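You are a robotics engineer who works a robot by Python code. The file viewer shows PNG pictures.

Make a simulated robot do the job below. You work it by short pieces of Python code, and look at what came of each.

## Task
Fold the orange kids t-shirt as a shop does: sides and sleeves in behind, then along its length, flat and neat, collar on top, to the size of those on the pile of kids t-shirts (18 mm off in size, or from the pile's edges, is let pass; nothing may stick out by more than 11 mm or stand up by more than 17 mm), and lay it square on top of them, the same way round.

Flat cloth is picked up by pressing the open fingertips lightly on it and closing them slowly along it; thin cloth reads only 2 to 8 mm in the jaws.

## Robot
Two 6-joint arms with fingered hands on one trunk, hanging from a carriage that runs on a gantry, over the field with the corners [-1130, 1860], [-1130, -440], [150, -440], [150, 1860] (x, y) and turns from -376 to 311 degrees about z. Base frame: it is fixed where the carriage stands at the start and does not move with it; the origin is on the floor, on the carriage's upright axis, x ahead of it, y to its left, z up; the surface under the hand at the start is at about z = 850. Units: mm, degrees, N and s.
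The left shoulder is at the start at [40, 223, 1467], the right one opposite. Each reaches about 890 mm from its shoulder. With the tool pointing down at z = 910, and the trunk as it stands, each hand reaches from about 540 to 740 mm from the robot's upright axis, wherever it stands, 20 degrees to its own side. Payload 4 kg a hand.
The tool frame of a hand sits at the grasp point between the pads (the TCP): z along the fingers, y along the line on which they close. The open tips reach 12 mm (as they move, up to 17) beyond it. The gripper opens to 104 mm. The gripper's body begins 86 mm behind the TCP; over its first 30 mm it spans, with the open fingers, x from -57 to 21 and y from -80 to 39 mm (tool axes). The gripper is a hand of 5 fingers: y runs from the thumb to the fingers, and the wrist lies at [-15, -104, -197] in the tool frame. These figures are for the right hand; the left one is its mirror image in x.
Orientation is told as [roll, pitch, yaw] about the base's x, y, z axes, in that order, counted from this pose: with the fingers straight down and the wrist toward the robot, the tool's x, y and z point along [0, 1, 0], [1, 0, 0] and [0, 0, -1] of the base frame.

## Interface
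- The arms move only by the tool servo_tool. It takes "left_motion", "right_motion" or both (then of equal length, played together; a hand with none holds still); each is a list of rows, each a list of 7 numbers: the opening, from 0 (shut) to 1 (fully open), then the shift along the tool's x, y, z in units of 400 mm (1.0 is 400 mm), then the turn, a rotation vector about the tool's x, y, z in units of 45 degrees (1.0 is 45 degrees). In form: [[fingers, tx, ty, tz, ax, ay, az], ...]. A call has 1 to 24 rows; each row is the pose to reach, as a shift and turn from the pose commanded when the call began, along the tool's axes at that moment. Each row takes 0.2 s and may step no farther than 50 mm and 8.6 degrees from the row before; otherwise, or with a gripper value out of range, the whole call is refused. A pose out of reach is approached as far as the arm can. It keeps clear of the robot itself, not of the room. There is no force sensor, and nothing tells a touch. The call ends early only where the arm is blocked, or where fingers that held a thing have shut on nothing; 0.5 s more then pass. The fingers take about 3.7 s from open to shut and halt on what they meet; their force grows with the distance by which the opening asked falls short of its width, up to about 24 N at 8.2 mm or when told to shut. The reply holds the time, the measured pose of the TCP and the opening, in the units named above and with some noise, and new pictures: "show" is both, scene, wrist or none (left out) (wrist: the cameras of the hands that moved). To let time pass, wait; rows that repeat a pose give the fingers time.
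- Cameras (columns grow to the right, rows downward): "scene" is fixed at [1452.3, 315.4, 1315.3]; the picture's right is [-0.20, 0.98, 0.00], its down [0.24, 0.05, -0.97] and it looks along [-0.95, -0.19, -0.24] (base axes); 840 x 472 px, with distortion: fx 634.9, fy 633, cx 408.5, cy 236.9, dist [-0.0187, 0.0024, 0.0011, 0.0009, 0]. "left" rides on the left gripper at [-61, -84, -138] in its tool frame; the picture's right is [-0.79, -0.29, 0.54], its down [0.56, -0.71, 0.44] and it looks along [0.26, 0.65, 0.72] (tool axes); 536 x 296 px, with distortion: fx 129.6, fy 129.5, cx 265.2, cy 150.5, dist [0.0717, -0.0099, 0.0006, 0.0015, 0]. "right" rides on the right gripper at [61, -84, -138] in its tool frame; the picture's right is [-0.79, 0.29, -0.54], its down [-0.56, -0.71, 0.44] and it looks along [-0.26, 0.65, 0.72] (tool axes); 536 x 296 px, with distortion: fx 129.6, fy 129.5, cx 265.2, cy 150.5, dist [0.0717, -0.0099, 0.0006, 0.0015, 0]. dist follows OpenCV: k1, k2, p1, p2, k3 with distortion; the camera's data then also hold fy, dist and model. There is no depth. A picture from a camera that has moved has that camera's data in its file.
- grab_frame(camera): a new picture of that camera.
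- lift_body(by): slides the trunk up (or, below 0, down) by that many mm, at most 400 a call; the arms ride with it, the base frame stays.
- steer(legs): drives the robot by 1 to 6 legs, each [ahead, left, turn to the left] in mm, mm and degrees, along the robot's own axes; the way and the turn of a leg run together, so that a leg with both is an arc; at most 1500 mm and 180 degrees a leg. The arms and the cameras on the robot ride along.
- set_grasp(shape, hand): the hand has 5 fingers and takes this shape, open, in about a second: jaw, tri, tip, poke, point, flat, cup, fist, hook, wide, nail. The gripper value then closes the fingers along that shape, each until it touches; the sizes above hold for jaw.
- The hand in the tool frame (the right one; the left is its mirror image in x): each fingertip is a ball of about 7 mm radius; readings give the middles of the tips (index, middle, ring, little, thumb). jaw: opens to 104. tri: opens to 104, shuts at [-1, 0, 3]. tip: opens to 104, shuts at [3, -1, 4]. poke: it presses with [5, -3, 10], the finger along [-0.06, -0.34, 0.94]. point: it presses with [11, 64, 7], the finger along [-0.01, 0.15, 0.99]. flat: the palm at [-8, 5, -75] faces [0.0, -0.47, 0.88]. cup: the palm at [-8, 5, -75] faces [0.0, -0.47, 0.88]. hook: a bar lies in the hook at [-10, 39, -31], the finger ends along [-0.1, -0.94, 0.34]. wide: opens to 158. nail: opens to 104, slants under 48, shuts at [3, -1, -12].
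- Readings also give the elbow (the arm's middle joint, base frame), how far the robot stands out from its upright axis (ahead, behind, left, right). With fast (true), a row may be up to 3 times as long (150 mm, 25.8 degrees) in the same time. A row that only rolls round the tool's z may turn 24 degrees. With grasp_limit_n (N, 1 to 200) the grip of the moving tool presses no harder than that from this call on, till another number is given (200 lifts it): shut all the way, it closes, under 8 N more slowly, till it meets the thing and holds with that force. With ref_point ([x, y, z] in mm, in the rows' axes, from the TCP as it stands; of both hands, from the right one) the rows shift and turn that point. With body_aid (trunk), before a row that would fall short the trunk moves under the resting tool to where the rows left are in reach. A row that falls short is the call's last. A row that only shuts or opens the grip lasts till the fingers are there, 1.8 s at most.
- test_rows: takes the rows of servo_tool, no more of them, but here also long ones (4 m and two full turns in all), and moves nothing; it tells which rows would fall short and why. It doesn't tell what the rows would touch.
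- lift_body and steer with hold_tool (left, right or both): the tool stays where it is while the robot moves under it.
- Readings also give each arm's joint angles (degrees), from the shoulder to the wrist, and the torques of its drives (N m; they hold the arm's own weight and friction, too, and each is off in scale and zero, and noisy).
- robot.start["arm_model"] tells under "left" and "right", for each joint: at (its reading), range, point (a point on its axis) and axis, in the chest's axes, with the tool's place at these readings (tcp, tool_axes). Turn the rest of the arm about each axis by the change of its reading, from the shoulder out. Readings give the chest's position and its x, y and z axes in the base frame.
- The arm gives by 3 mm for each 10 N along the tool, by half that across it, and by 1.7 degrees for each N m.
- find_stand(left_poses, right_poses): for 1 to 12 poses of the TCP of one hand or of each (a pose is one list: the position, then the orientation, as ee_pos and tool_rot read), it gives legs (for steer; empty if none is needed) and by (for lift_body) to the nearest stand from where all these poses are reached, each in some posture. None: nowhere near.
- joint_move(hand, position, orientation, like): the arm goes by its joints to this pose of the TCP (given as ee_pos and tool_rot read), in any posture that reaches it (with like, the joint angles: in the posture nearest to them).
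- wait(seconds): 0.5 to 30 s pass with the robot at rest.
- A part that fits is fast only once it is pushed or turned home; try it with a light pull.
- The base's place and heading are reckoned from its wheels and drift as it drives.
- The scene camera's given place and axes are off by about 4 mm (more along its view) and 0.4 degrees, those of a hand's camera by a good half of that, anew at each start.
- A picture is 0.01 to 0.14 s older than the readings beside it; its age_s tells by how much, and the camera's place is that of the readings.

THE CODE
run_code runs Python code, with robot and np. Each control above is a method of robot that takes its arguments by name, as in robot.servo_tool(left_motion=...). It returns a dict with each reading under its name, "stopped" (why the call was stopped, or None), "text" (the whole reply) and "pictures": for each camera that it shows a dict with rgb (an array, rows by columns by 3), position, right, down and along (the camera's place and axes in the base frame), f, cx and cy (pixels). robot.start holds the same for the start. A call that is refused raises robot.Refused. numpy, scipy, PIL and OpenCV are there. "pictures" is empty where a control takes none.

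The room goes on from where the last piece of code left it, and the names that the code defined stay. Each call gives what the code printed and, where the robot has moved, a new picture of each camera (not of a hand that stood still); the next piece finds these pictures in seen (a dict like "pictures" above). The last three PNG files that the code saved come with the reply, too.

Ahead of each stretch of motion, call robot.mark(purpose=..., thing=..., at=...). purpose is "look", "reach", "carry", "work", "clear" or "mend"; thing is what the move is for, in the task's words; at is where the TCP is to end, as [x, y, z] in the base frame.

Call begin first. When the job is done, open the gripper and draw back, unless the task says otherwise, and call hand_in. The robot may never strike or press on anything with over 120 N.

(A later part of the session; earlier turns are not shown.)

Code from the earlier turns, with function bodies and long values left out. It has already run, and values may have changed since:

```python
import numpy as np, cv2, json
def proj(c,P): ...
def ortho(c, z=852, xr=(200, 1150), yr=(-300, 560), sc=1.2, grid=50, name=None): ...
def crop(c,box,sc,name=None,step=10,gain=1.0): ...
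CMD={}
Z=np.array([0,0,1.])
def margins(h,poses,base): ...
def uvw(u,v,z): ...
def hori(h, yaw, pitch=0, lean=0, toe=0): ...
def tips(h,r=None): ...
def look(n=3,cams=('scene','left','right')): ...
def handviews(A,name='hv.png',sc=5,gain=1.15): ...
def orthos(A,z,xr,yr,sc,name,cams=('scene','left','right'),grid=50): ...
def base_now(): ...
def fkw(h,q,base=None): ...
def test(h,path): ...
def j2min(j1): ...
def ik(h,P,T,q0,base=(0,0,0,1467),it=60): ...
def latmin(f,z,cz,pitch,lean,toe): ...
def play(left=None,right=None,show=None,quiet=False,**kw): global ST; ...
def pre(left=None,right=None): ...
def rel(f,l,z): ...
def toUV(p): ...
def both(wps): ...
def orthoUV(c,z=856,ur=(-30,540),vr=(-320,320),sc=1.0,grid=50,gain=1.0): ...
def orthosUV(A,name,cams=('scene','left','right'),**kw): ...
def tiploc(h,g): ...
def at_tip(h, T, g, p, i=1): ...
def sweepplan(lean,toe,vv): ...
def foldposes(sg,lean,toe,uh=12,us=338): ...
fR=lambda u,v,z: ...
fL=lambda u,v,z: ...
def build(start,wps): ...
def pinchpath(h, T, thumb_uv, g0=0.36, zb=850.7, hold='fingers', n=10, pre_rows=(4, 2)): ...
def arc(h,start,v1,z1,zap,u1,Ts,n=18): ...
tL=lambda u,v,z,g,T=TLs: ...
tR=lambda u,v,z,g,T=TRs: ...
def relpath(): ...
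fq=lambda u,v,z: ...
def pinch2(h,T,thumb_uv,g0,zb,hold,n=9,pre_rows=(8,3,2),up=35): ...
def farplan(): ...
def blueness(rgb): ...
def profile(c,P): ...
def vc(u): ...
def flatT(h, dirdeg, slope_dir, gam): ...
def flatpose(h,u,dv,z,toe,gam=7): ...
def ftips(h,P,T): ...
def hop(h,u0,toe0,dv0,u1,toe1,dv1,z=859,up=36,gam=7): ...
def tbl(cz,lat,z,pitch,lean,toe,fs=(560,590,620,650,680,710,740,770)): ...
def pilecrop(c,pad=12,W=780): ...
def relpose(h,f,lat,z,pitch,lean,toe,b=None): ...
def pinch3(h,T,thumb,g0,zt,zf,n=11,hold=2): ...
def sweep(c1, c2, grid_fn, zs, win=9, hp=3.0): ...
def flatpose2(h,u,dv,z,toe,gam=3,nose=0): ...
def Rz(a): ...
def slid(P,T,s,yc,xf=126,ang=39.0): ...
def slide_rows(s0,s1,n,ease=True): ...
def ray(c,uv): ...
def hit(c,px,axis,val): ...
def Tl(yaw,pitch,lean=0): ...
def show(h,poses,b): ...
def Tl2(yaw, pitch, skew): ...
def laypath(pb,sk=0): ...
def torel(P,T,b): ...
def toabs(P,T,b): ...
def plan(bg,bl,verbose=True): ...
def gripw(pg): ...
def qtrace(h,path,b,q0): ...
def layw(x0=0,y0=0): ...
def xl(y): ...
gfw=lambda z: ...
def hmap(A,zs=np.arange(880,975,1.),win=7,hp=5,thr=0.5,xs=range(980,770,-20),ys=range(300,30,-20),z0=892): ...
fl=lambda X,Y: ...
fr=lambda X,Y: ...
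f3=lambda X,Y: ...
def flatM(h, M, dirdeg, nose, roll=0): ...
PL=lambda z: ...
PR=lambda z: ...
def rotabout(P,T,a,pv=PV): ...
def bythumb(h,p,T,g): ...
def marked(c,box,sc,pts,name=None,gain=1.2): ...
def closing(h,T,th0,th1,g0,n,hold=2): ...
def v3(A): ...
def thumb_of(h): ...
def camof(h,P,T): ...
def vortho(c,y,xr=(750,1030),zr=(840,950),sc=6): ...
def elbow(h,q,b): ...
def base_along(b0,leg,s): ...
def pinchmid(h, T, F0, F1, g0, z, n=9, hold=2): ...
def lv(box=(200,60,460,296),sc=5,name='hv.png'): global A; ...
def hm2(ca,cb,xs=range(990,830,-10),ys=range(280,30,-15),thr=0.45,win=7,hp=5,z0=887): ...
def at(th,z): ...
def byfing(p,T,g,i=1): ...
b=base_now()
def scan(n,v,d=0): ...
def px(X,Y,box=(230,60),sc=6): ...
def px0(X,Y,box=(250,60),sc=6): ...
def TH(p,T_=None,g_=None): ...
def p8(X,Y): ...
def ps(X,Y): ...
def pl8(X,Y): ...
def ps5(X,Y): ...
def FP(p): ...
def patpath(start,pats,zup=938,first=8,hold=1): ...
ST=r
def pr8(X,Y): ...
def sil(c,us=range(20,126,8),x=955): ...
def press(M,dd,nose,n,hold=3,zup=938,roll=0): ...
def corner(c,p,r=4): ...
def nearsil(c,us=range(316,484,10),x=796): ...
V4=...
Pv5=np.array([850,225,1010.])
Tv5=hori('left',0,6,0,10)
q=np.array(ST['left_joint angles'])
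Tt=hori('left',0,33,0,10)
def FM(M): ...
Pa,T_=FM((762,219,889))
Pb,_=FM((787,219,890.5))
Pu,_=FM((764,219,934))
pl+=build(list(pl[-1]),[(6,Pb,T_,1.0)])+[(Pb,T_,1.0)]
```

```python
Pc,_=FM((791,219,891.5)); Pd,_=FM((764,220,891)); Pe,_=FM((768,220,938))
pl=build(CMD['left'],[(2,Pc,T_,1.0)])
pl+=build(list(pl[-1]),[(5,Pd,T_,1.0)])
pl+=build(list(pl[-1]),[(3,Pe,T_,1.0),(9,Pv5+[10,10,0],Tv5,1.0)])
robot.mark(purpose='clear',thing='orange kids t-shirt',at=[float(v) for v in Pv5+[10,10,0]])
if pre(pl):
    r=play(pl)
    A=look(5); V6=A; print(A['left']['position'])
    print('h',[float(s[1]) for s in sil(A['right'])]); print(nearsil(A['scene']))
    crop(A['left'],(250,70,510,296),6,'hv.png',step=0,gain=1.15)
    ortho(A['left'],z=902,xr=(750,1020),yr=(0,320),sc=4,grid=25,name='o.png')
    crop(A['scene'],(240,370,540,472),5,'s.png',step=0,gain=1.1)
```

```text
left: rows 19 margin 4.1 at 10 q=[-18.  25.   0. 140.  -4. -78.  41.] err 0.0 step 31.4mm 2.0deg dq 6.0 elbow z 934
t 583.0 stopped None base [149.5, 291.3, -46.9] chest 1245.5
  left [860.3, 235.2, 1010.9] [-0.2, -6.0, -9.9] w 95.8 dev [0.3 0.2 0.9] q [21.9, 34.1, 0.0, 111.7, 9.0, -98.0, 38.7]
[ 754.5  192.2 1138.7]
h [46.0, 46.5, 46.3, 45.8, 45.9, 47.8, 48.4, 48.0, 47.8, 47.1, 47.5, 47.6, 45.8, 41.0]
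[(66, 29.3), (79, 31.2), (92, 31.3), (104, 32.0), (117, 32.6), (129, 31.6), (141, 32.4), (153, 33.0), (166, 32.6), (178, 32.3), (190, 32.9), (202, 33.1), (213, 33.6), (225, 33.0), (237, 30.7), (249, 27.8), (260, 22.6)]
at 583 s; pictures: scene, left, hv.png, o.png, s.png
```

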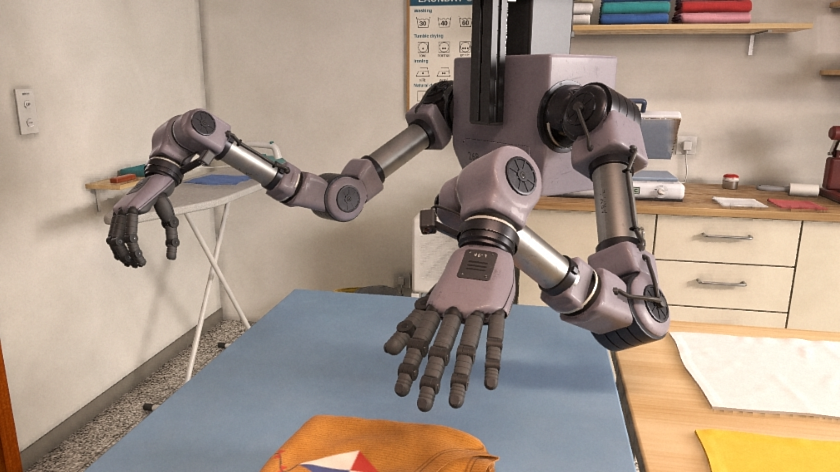

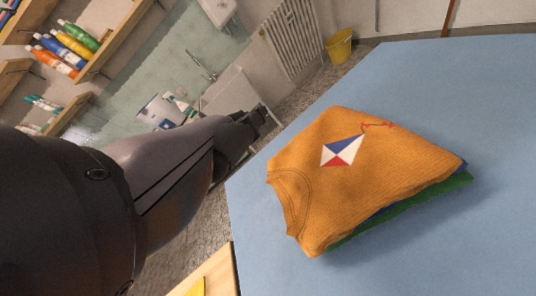

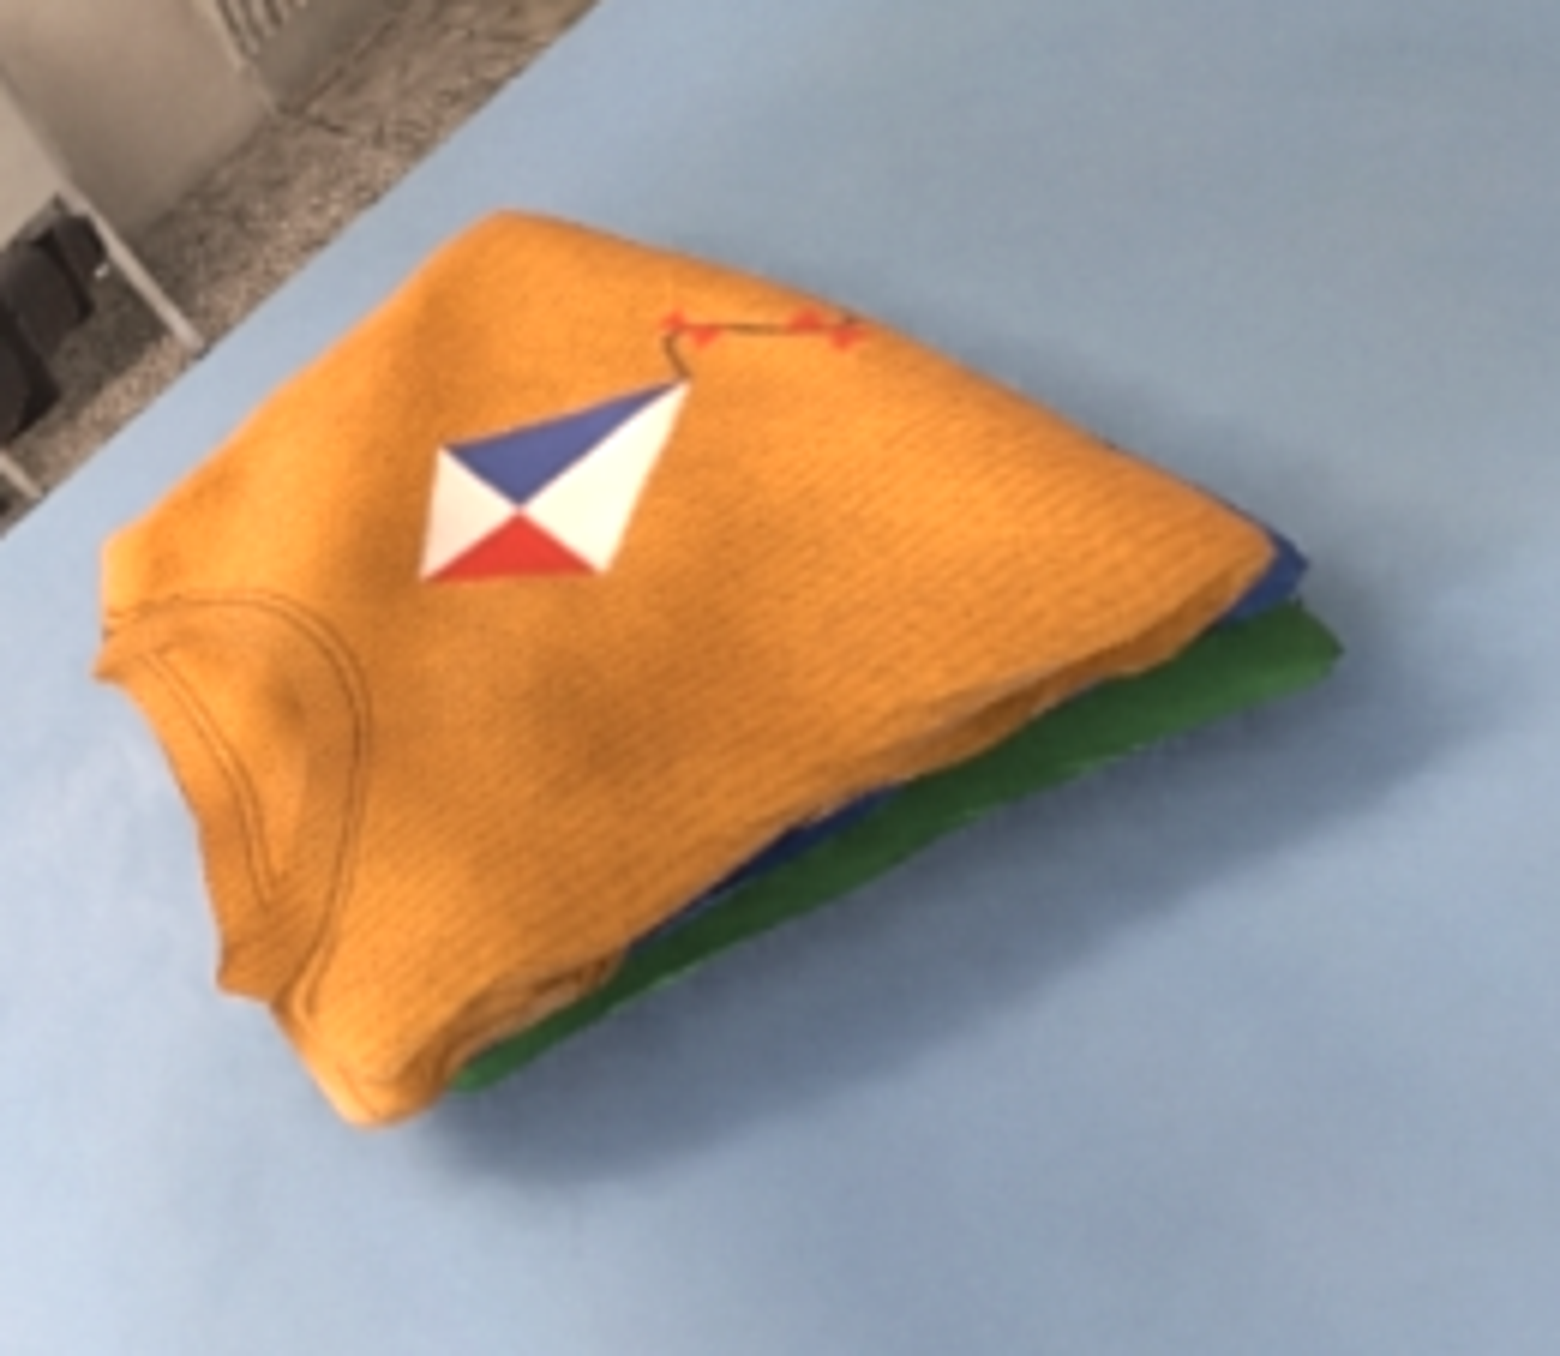

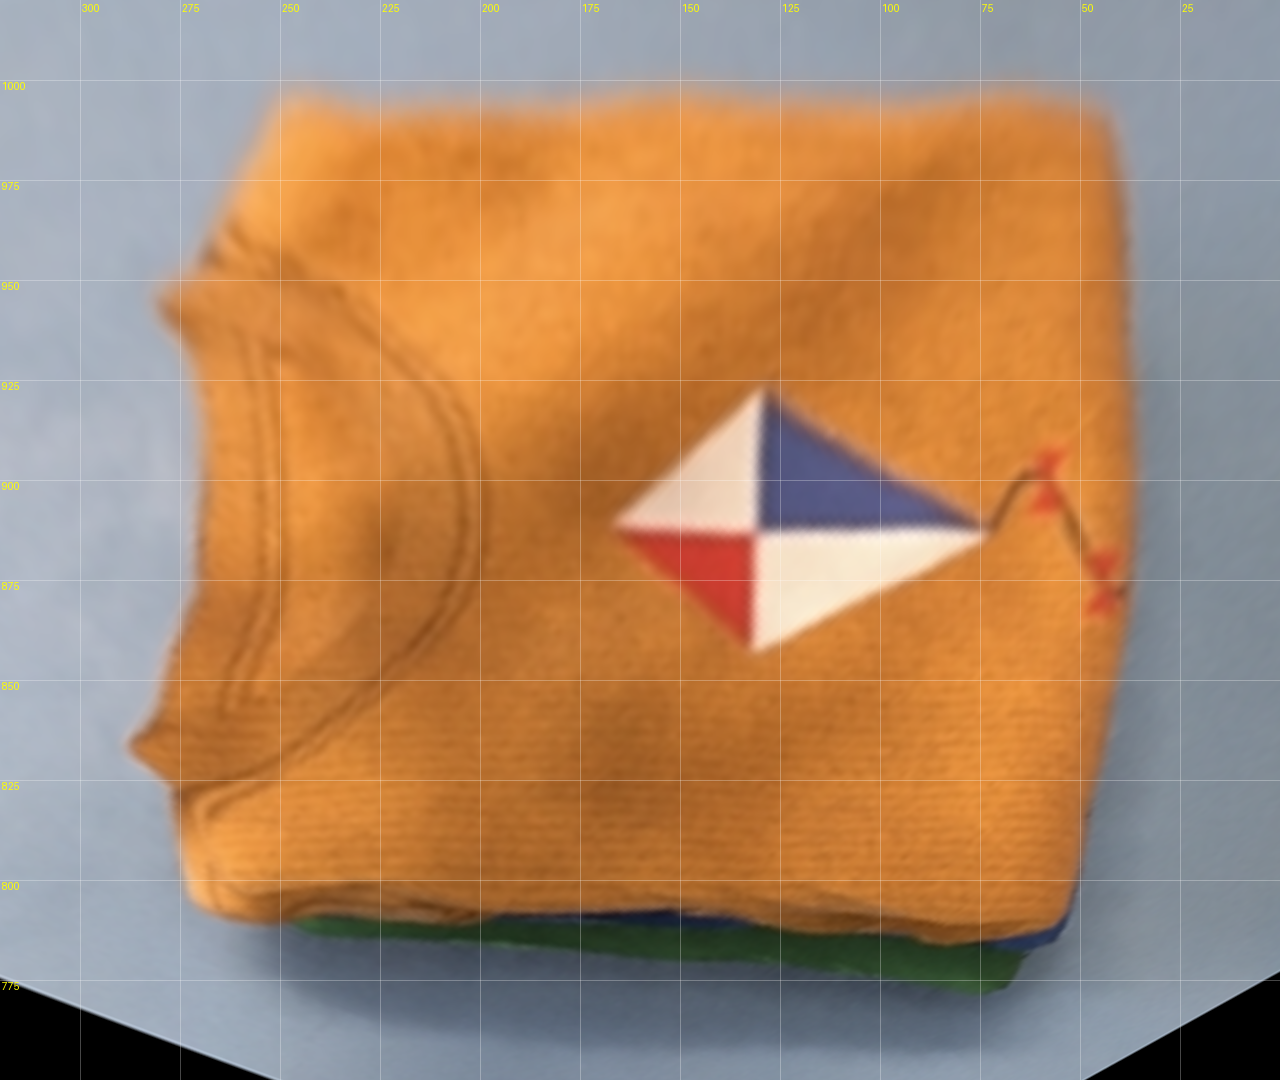

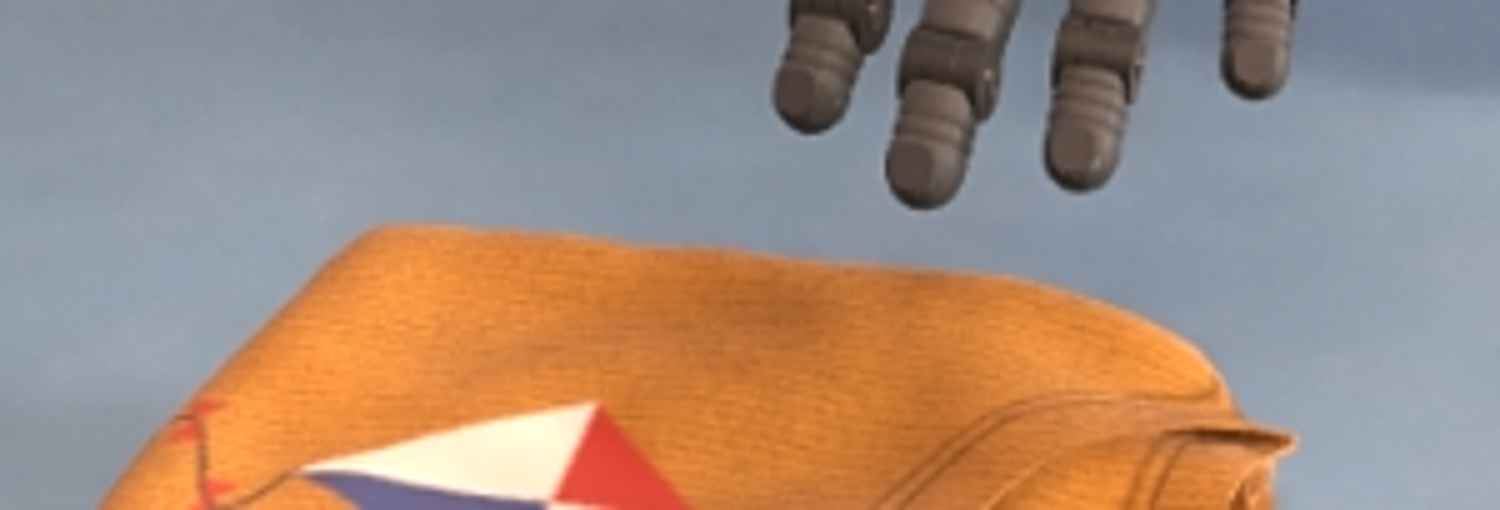

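```python
Pf=np.array([730,70,1060.]); Tf_=hori('left',0,5,5,30)
q1,e,mg=ik('left',Pf,Tf_,np.array(ST['left_joint angles']),b); print(np.round(q1),e,mg,elbow('left',q1,b))
pl=build(CMD['left'],[(11,Pf,Tf_,1.0)])
pr=build(CMD['right'],[(11,CMD['right'][0],CMD['right'][1],1.0)])
robot.mark(purpose='clear',thing='orange kids t-shirt',at=[float(v) for v in Pf])
if pre(pl,pr):
    r=play(pl,pr)
    r=robot.set_grasp(shape='jaw',hand='left'); ST=r; CMD['left'][2]=1.0
    A=look(5); V7=A; print(A['left']['position'], r['left_gripper_width'], r['right_gripper_width'])
    print('h',[float(s[1]) for s in sil(A['right'])]); print(nearsil(A['scene']))
    u,v=proj(A['left'],np.array([880,150,900.])); u=int(u); v=int(v)
    crop(A['left'],(max(0,u-80),max(0,v-70),min(536,u+80),min(296,v+70)),9,'hv.png',step=0,gain=1.15)
    crop(A['right'],(0,0,150,110),8,'o.png',step=0,gain=1.15)
```

```text
[  36.   -3.    0.  115.  -11. -109.   12.] 0.0018622453471500281 5.782622015337239 [478.81379508 234.63394659 985.74850187]
left: rows 11 margin 5.8 at 10 q=[  36.   -3.    0.  115.  -11. -109.   12.] err 0.0 step 24.5mm 1.9deg dq 4.6 elbow z 972
right: rows 11 margin 16.0 at 0 q=[ 56.  -7.   0.  69.  21. -89. -10.] err 0.0 step 0.0mm 0.0deg dq 0.0 elbow z 1078
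t 585.7 stopped None base [149.5, 291.3, -46.9] chest 1245.5
  left [729.5, 70.7, 1060.4] [-4.8, -5.0, -30.1] w 95.8 dev [-0.5  0.7  0.4] q [36.2, -2.8, 0.0, 115.3, -11.0, -109.3, 11.6]
  right [543.8, -301.8, 1023.4] [15.1, -3.1, -21.7] w 97.7 dev [-0.2  0.1 -0.2] q [55.7, -6.9, 0.0, 68.5, 21.1, -89.4, -9.6]
[ 623.    76.  1194.2] 99.5 97.7
h [45.6, 46.3, 45.9, 45.6, 45.7, 47.4, 48.2, 48.0, 47.4, 46.9, 47.5, 47.5, 45.8, 41.3]
[(66, 29.3), (79, 31.2), (92, 31.6), (104, 32.2), (117, 32.7), (129, 31.9), (141, 32.8), (153, 33.4), (166, 33.1), (178, 32.9), (190, 33.2), (202, 33.4), (213, 34.0), (225, 33.5), (237, 31.1), (249, 28.1), (260, 22.8)]
at 592 s; pictures: scene, right, left, hv.png, o.png
```

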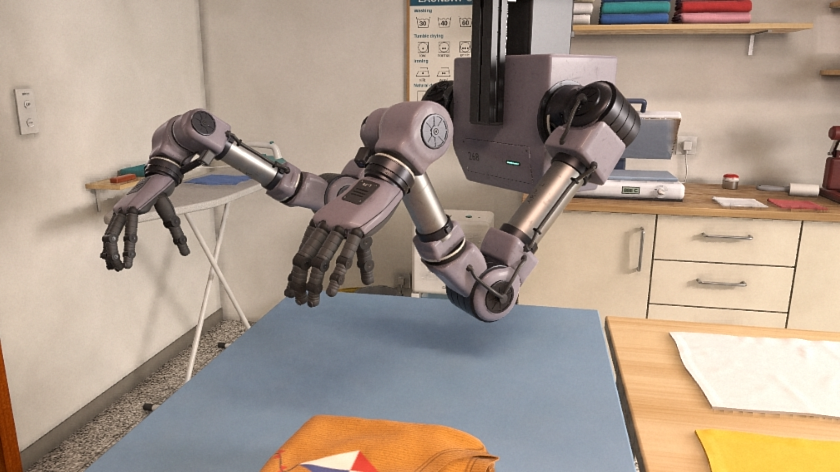

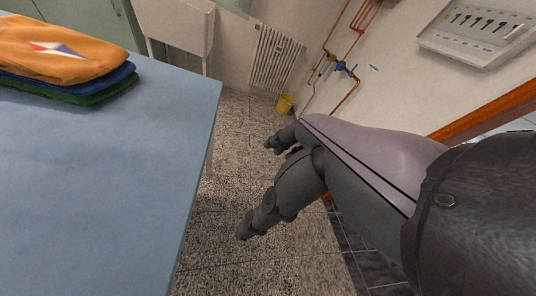

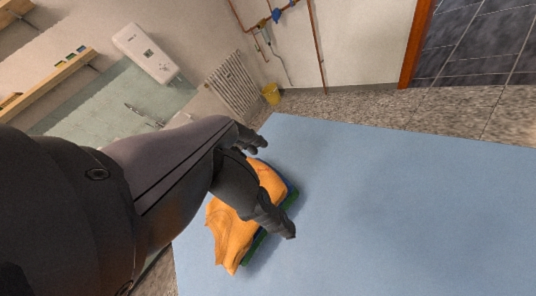

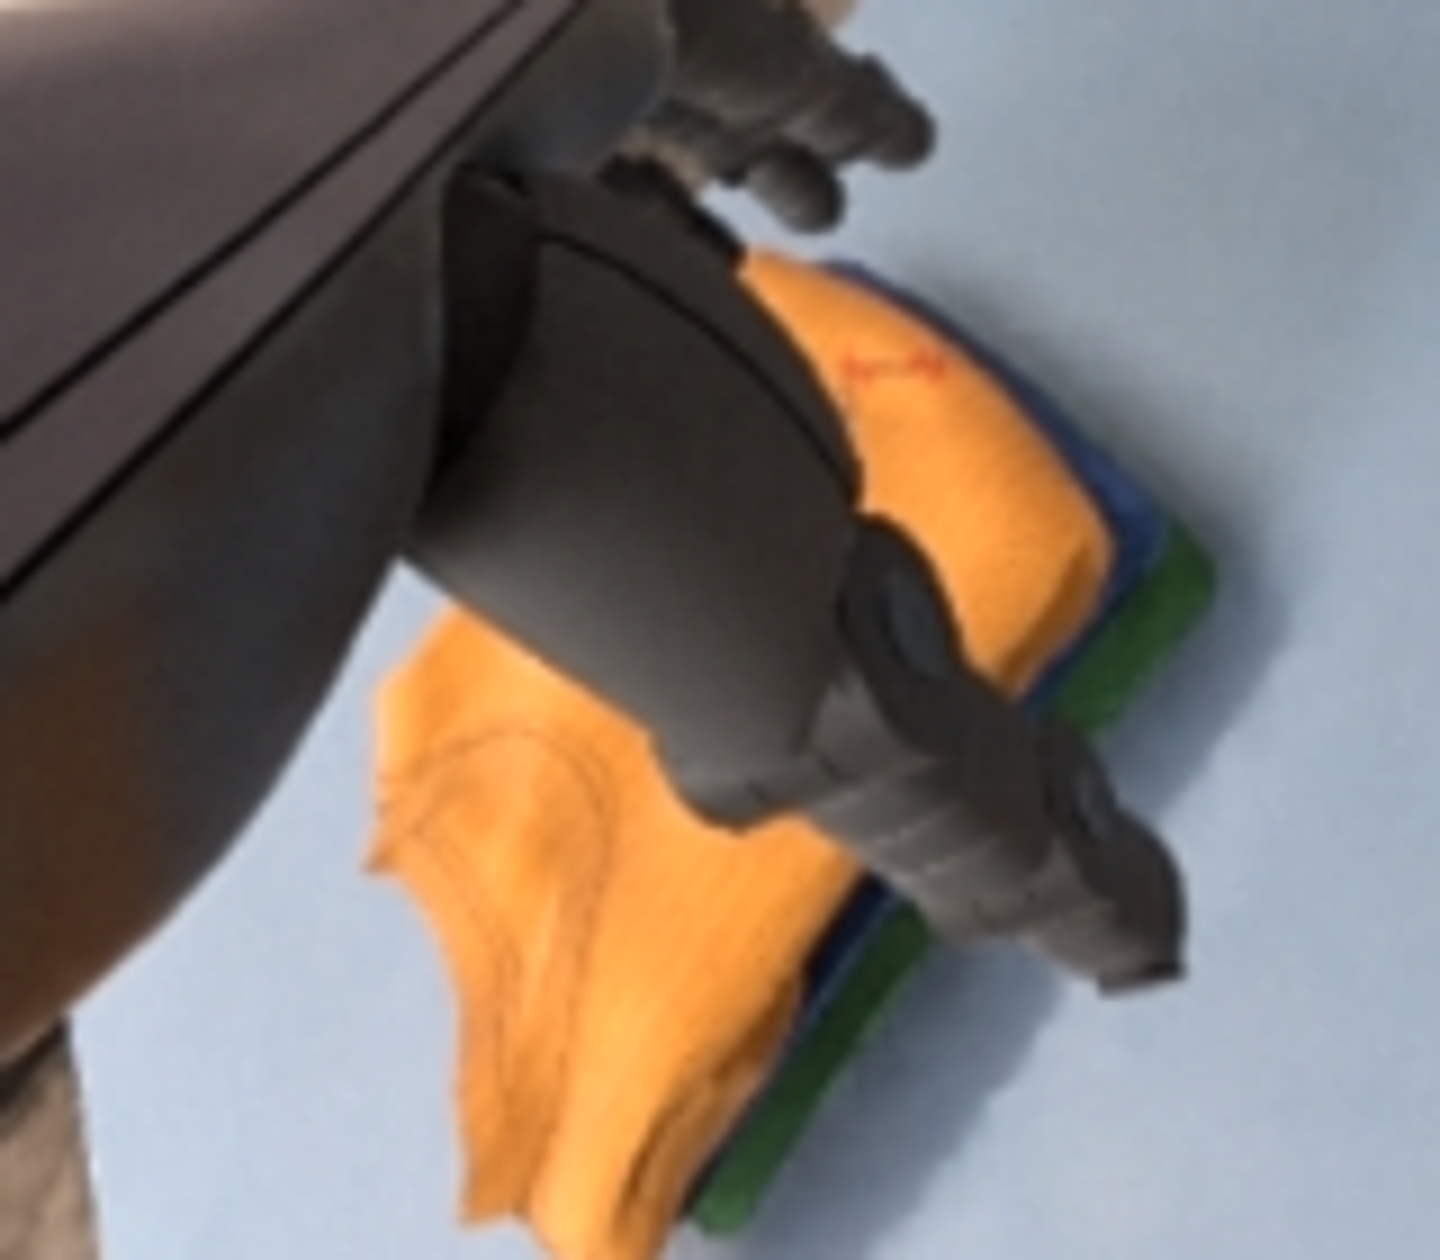

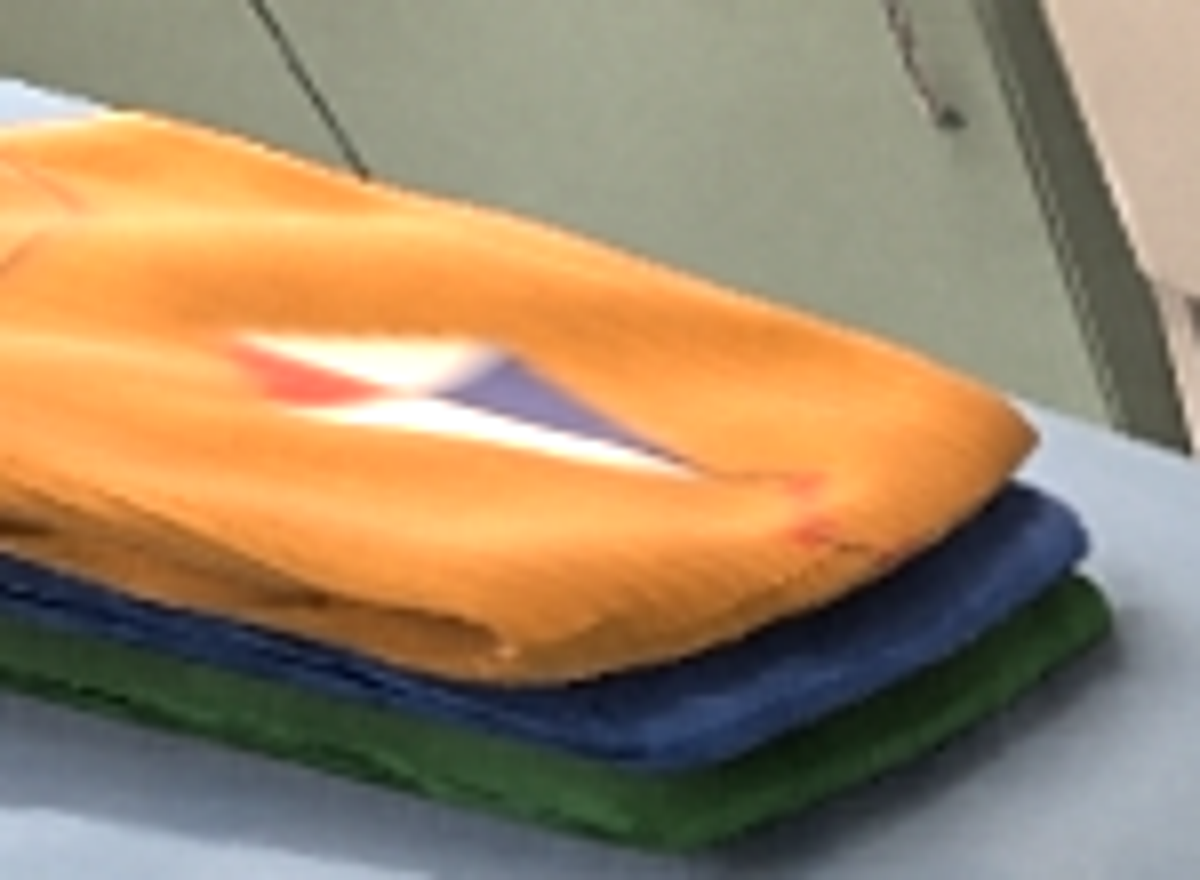

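Request:
hand_in()

```text
Handed in.
```

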